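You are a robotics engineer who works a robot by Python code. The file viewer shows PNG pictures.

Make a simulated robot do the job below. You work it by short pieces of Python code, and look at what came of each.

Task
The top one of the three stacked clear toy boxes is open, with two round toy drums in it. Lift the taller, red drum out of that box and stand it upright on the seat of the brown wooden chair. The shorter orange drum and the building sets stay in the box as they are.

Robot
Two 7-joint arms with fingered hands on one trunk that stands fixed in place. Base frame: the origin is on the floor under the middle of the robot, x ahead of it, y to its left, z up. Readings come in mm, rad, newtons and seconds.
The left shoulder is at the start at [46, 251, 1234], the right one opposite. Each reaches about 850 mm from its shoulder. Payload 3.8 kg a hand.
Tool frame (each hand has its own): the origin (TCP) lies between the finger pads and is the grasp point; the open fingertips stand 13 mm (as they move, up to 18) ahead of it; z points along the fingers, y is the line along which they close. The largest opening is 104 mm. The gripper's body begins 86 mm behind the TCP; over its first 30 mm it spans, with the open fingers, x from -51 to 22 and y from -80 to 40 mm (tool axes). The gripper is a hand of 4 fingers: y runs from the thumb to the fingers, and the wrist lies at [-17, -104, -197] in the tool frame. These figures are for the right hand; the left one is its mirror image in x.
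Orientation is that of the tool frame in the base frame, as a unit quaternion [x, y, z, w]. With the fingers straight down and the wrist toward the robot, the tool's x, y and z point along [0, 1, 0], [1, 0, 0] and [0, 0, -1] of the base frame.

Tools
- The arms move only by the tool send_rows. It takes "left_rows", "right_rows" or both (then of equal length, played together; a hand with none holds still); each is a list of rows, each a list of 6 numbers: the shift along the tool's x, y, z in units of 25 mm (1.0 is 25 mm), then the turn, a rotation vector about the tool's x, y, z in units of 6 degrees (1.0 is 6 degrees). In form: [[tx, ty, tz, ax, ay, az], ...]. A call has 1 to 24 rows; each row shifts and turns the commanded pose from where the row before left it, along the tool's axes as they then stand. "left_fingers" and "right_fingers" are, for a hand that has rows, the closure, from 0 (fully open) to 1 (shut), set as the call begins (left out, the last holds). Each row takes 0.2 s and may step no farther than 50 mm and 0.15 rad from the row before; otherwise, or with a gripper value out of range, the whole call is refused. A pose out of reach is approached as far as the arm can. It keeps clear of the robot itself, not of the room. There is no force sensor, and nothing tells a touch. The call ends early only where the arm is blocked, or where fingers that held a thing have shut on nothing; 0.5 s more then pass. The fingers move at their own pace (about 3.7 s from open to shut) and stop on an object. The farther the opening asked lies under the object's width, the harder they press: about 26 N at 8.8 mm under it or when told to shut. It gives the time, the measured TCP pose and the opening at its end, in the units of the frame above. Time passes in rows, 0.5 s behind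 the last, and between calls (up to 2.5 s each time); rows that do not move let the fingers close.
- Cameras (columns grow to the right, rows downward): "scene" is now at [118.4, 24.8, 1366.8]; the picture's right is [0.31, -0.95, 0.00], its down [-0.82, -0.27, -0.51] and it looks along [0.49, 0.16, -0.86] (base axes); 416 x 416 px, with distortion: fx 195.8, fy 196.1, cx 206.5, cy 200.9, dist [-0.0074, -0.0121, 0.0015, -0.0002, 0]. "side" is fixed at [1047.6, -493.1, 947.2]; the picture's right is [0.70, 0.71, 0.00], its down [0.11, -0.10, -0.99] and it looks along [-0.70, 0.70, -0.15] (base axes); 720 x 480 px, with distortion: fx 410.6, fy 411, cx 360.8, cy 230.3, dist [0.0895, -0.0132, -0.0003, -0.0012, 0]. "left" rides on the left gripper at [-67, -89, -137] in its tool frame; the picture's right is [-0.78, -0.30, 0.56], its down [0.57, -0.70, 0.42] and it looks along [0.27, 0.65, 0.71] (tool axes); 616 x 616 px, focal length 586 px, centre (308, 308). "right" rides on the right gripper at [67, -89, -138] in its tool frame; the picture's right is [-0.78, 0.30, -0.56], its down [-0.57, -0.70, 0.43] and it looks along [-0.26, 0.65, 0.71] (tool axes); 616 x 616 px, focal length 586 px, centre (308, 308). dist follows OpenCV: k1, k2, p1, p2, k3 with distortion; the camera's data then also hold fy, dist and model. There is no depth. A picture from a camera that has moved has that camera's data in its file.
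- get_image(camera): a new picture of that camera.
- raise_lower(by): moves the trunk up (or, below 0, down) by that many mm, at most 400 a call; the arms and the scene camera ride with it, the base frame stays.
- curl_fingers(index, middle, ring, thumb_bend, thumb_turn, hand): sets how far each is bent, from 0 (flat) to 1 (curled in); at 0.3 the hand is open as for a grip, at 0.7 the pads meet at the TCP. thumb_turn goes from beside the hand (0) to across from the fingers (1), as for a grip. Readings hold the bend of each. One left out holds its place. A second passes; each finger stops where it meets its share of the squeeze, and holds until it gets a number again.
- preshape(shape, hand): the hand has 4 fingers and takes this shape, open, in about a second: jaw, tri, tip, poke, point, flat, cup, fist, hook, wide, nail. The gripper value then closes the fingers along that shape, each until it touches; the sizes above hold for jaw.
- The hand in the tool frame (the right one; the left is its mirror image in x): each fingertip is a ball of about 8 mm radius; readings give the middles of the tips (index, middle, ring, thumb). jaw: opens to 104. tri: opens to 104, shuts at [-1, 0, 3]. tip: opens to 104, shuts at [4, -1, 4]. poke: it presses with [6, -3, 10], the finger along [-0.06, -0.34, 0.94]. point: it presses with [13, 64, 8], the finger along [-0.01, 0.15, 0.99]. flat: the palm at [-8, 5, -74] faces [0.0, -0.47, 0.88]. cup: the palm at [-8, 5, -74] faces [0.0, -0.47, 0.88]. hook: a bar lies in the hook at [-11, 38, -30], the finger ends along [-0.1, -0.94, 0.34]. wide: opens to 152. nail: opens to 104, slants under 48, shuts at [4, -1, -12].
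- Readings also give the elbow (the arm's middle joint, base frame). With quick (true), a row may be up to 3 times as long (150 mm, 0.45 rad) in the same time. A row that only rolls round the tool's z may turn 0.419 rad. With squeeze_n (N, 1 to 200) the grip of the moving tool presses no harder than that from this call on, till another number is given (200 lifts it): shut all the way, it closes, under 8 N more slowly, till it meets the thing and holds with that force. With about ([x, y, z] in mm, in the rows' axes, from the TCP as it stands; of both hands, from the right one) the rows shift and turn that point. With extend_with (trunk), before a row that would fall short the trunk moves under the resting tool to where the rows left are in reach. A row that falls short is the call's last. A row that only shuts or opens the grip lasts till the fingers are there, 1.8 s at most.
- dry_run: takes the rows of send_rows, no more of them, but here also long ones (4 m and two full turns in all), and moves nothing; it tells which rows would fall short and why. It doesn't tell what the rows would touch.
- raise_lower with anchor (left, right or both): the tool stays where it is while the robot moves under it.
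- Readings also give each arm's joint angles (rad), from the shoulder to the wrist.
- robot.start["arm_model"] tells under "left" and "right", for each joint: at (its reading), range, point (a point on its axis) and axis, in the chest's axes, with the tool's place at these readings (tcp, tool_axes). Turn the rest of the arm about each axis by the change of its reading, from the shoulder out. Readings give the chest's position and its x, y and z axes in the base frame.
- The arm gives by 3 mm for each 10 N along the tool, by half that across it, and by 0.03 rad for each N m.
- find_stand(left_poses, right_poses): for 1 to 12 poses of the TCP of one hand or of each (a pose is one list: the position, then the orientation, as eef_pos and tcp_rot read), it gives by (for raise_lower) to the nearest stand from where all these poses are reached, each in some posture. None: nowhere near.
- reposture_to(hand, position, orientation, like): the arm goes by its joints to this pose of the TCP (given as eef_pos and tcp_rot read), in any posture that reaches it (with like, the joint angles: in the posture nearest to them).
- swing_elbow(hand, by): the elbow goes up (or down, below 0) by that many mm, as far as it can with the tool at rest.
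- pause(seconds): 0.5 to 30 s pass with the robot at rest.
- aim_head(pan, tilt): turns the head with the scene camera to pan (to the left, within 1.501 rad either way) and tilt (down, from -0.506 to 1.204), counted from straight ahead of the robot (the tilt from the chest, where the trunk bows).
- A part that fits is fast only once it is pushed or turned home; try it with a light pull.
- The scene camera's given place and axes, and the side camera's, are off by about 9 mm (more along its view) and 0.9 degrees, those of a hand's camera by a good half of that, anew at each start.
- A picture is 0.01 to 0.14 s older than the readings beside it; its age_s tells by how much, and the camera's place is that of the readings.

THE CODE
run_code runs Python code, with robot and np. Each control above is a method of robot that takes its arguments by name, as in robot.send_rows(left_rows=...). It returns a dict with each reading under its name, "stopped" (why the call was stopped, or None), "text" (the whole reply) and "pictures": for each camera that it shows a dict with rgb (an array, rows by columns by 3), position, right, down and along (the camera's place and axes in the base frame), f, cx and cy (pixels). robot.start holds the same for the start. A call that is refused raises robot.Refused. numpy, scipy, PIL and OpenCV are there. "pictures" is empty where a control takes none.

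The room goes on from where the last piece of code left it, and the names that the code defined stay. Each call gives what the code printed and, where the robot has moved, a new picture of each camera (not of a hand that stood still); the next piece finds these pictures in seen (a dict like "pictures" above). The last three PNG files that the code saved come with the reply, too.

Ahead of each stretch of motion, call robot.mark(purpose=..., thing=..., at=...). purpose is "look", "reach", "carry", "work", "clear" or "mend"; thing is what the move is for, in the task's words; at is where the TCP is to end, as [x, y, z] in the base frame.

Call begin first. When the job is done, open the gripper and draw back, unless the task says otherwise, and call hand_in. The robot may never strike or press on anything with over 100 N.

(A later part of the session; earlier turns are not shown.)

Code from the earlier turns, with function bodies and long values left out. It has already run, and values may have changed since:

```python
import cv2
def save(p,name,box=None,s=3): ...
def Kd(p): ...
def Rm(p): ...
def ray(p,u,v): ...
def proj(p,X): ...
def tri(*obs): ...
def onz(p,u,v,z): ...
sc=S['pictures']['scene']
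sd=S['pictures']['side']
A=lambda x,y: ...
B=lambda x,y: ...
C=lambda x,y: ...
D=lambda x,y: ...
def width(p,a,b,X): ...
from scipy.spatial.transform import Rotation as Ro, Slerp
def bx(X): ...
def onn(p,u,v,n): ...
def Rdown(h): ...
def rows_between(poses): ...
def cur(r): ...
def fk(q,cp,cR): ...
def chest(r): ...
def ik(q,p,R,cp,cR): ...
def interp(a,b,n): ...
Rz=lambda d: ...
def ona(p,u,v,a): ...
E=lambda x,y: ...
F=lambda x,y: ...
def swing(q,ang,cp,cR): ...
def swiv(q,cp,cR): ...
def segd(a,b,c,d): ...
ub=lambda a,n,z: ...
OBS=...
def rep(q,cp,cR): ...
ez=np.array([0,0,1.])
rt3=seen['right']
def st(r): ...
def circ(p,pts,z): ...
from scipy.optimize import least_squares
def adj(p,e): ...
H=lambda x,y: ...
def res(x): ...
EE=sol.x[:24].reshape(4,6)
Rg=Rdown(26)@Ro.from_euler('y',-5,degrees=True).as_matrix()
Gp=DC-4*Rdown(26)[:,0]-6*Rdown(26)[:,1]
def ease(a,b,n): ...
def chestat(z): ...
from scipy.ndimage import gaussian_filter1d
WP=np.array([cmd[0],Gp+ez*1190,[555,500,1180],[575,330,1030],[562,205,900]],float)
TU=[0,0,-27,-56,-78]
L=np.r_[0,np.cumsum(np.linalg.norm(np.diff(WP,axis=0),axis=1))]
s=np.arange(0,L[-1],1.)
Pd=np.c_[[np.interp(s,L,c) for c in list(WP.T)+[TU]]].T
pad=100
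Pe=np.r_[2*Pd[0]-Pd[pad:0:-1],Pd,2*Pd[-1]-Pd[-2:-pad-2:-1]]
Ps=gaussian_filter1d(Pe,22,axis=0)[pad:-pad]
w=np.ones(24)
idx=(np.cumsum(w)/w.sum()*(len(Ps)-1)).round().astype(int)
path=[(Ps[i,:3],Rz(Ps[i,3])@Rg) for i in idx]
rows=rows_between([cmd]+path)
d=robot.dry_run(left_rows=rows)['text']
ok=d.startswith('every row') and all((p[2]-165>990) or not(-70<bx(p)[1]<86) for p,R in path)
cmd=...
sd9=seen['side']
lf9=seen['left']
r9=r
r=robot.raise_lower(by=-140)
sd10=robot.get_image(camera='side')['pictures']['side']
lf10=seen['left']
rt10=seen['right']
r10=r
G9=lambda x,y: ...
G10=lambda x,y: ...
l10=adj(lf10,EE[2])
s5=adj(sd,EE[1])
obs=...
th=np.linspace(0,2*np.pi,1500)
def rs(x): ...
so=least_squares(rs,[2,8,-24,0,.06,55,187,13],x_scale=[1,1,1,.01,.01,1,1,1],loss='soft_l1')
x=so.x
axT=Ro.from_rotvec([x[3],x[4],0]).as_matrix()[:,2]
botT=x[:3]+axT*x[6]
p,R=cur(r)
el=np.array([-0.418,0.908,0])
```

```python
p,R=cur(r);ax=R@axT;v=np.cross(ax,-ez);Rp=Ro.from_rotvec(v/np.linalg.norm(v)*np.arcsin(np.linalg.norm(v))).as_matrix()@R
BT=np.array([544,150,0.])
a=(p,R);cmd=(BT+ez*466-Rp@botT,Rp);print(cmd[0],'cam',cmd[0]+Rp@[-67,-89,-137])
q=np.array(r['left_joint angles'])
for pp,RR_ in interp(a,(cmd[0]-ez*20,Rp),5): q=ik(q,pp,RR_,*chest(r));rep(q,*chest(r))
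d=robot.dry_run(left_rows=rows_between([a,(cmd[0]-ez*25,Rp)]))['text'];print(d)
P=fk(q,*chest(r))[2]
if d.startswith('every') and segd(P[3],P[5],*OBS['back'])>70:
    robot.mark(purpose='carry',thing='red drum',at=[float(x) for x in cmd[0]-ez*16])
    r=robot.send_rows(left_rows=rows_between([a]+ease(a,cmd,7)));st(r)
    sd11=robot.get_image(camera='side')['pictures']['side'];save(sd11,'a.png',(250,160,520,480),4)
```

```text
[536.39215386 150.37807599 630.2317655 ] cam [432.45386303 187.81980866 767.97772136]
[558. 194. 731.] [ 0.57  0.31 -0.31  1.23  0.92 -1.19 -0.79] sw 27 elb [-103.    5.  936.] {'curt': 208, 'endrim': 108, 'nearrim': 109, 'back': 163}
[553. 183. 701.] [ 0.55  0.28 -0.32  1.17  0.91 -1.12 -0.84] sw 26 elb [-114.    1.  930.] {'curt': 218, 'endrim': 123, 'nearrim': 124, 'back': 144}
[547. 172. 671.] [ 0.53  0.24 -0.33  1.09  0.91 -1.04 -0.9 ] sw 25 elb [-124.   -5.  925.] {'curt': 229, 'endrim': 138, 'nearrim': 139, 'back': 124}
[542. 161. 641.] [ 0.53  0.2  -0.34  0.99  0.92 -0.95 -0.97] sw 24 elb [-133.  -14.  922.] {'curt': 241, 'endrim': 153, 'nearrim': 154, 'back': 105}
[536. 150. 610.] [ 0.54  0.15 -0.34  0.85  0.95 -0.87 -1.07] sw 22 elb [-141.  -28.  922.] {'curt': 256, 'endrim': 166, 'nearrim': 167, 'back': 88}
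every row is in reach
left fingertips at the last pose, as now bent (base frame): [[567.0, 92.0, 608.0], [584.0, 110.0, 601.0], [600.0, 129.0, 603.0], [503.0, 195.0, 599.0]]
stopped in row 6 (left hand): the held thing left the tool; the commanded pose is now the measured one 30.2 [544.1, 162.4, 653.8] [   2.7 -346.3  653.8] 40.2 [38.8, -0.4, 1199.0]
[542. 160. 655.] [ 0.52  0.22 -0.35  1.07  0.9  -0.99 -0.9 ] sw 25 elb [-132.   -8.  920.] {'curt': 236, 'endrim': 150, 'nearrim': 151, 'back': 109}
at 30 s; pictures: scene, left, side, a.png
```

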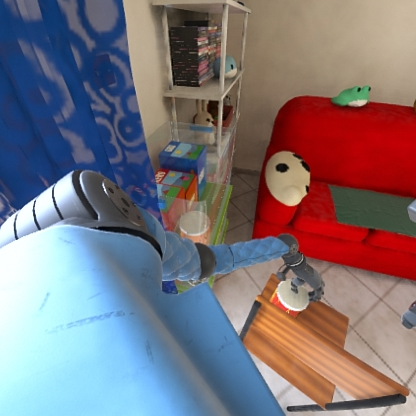

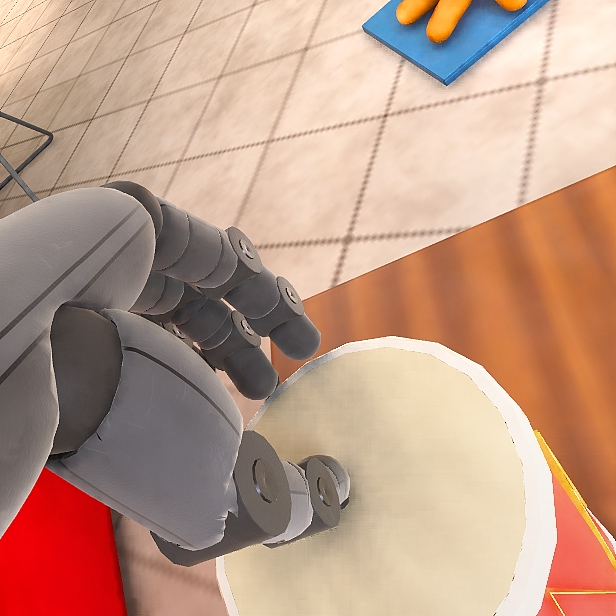

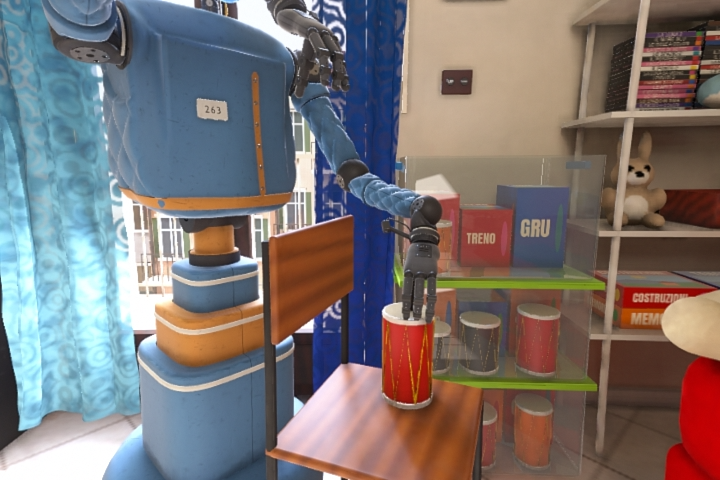

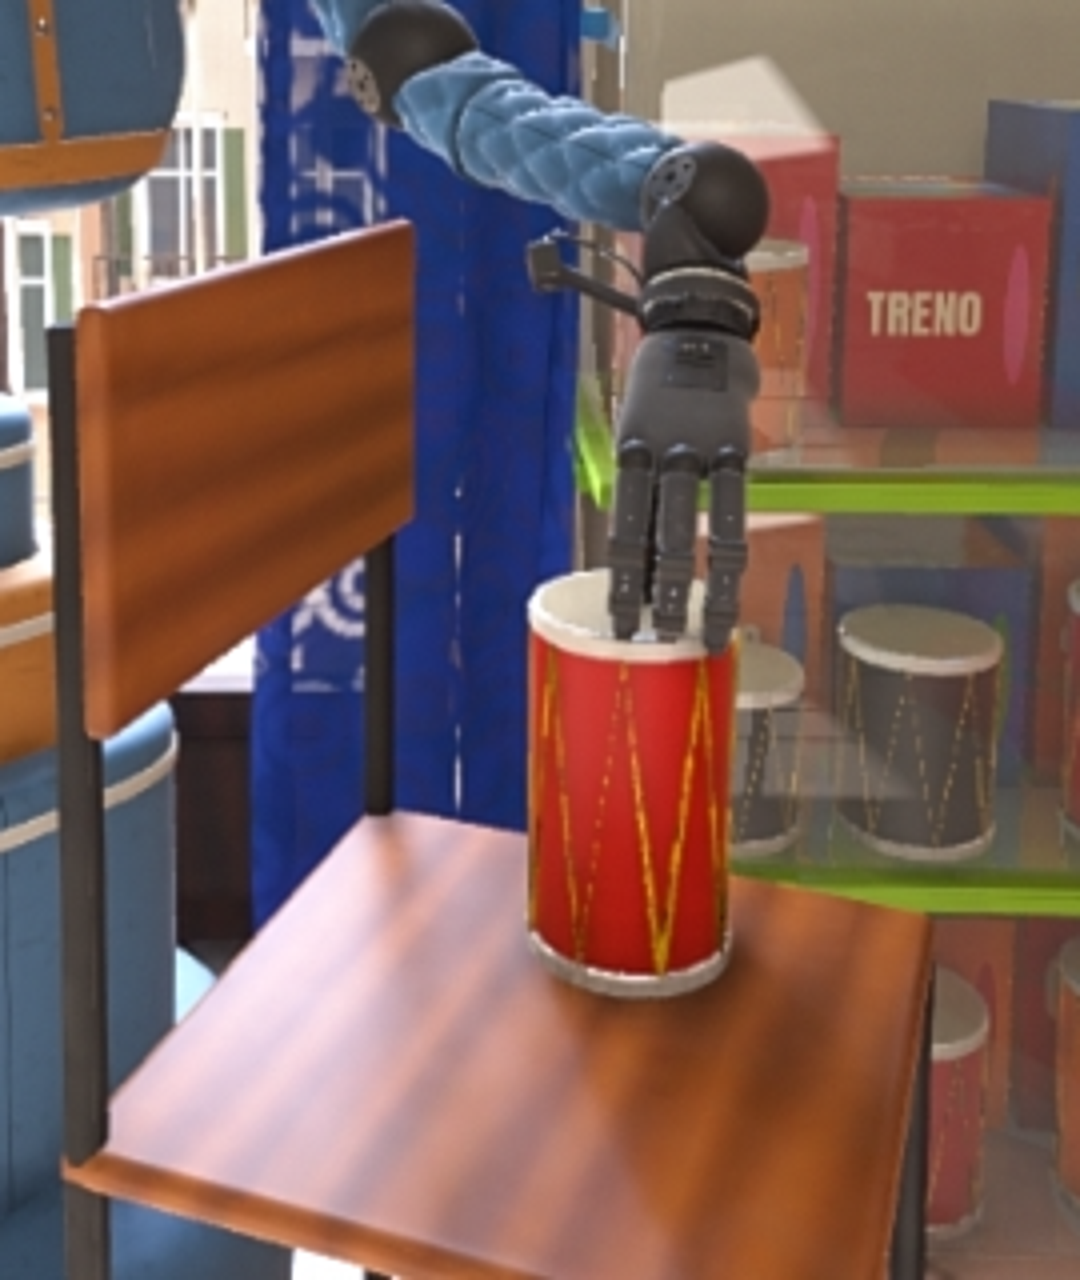

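```python
print(r['text'][:700]);r11=r
p,R=cur(r)
for t in r['left_fingertips']:print((p+R@np.array(t)).round(1))
lf11=seen['left'];l11=adj(lf11,EE[2]);K=lambda x,y:(250+x/4-.5,160+y/4-.5)
def fitdrum(obs,x0):
    def f(x):
        Rd=Ro.from_rotvec([x[3],x[4],0]).as_matrix();o=[]
        for cam,h,sg,px in obs:
            uv=proj(cam,x[:3]+np.c_[54.6*np.cos(th),54.6*np.sin(th),0*th+h]@Rd.T)
            for u in px:
                k=np.argmin(np.linalg.norm(uv[:-1]-u,axis=1));t=uv[k+1]-uv[k];t/=np.linalg.norm(t);dd=u-uv[k];o.append((t[0]*dd[1]-t[1]*dd[0])/sg)
        return np.array(o)
    s=least_squares(f,x0,x_scale=[1,1,1,.01,.01],loss='soft_l1');return s.x[:3].round(1),np.degrees(s.x[3:]).round(1),s.fun.std().round(2)
print(fitdrum([(l11,190.4,2,[(265,402),(305,364),(348,342),(395,335),(440,343)]),(l11,178.5,2,[(553,485),(556,550),(548,595)]),
(s5,190.4,.5,[K(528,605),K(560,577),K(600,568)]),(s5,178.5,.5,[K(560,650),K(640,662),K(690,659)]),(s5,0,.5,[K(528,945),K(560,980),K(640,997),K(700,988),K(731,955)])],[535,160,450,0,0]))
save(sd11,'a.png',(360,280,460,420),8)
```

```text
clock: 30.2
left_eef_pos: [544.1, 162.4, 653.8]
left_tcp_rot: [0.944, 0.327, -0.027, 0.022]
left_opening: 40.2
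left_shape: wide
left_bend: [0.5, 0.52, 0.38, 0.54, 1.0]
left_fingertips: [[-9.8, 32.6, 4.8], [10.7, 30.1, 3.4], [33.7, 48.8, 0.9], [0.0, -18.2, 2.2]]
left_joint angles: [0.515, 0.218, -0.349, 1.068, 0.895, -0.986, -0.902]
left_elbow: [207.4, 309.6, 921.8]
right_eef_pos: [432.8, 13.2, 1084.2]
right_tcp_rot: [0.707, 0.707, -0.002, -0.001]
right_opening: 103.8
right_shape: jaw
right_bend: [0.3, 0.3, 0.3, 0.3, 0.98]
right_fingertips: [[12.6, 59.5, 2.2], [-10.7, 59.8, 3.8], [-35.2, 59.6, 0.2], [0.3, -60.1, 0.8]]
right_joint angles: [1.929, 0.244, -1.532, 2.042, -1.927, 1.686, -1.372]
ri
[556.4 130.5 650.4]
[571.  145.2 650.4]
[600.7 144.8 651.9]
[532.8 176.6 651.2]
(array([522.3, 178. , 451.6]), array([0.1, 0.6]), np.float64(1.19))
at 30 s; pictures: a.png
```

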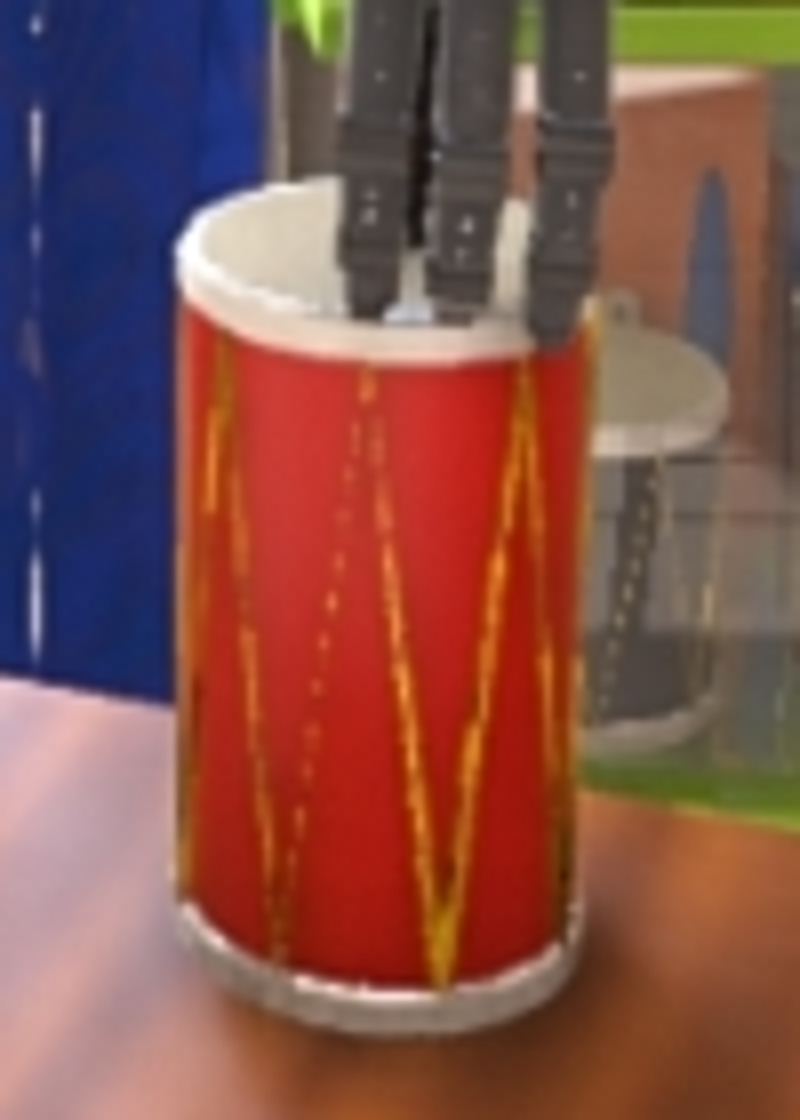

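```python
p,R=cur(r);end=np.array([560,205,830.])
robot.mark(purpose='clear',thing='red drum',at=[float(x) for x in end])
a=(p,R);b=(p+ez*30,R)
r=robot.send_rows(left_rows=rows_between([a]+interp(a,b,2)));st(r)
if r['stopped'] is None:
    r=robot.send_rows(left_rows=rows_between([b]+ease(b,(end,R),7)),left_fingers=0.0);st(r)
sd12=robot.get_image(camera='side')['pictures']['side'];save(sd12,'a.png',(250,140,620,480),3)
```

```text
None 31.3 [543.8, 162.6, 684.7] [   2.6 -345.9  684.7] 25.2 [38.5, -0.4, 1199.1]
[541. 160. 685.] [ 0.5   0.25 -0.35  1.2   0.87 -1.06 -0.81] sw 26 elb [-129.    3.  920.] {'curt': 225, 'endrim': 142, 'nearrim': 143, 'back': 120}
None 33.9 [558.7, 204.7, 827.6] [  42.8 -326.4  827.6] 151.5 [38.6, -0.2, 1199.1]
[557. 203. 831.] [ 0.61  0.39 -0.28  1.51  0.94 -1.39 -0.6 ] sw 29 elb [-80.  20. 950.] {'curt': 183, 'endrim': 75, 'nearrim': 76, 'back': 210}
at 34 s; pictures: scene, left, side, a.png
```

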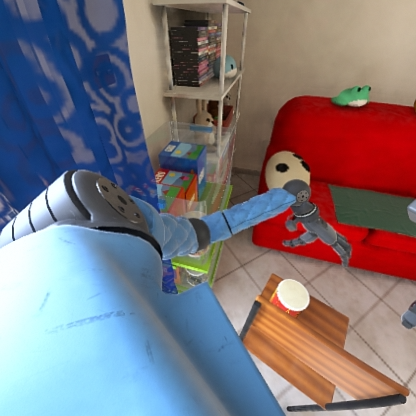

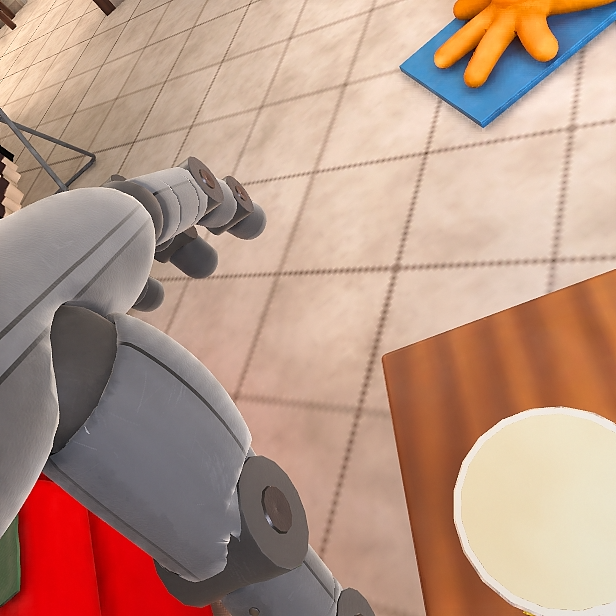

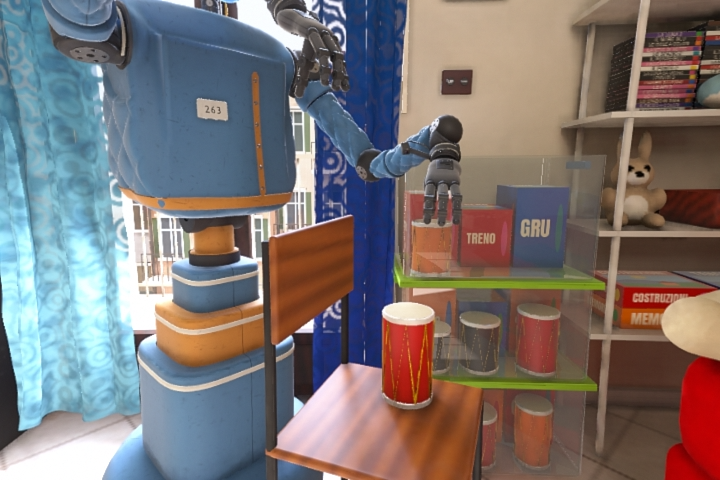

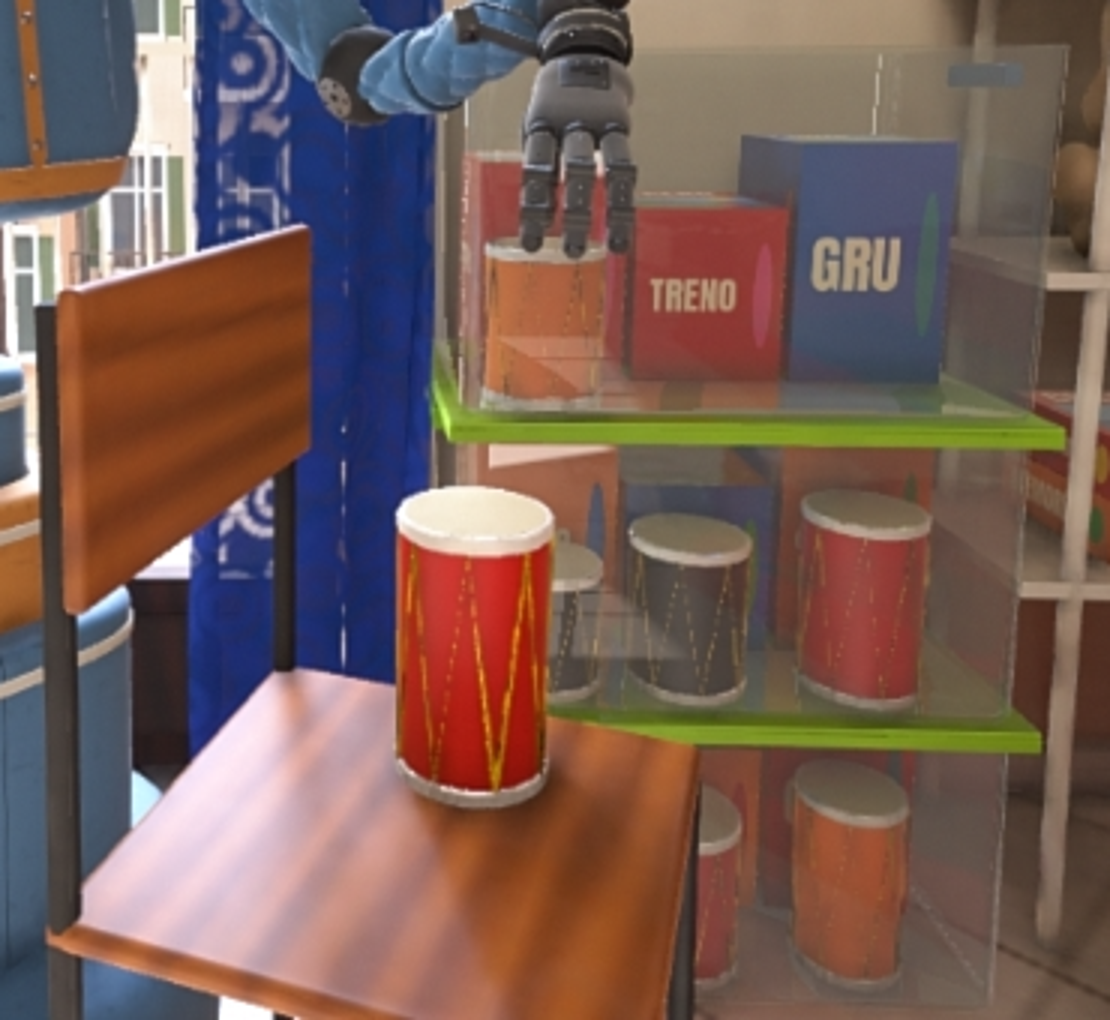

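```python
g=lambda p:cv2.cvtColor(p['rgb'],cv2.COLOR_RGB2GRAY)
for n,(x0,y0,x1,y1),ref in [('orange drum',(408,232,456,278),sd),('GRU',(514,182,574,270),sd),('treno',(458,200,470,266),sd),('red set',(402,188,420,220),sd),('box corner',(560,150,612,180),sd),('chair back',(258,228,300,350),sd),('chair seat',(260,420,300,470),sd),('red drum since landing',(378,335,438,412),sd11)]:
    m=cv2.matchTemplate(g(sd12)[y0-6:y1+6,x0-6:x1+6],g(ref)[y0:y1,x0:x1],cv2.TM_CCOEFF_NORMED);print(n,np.array(cv2.minMaxLoc(m)[3])-6,round(float(m.max()),2))
```

```text
orange drum [0 0] 0.98
GRU [0 0] 1.0
treno [1 0] 0.66
red set [ 0 -1] 0.62
box corner [0 0] 1.0
chair back [0 0] 0.98
chair seat [0 0] 1.0
red drum since landing [0 0] 1.0
at 34 s; pictures: none, as the robot has not moved
```

Request:
hand_in()

```text
Handed in.
```

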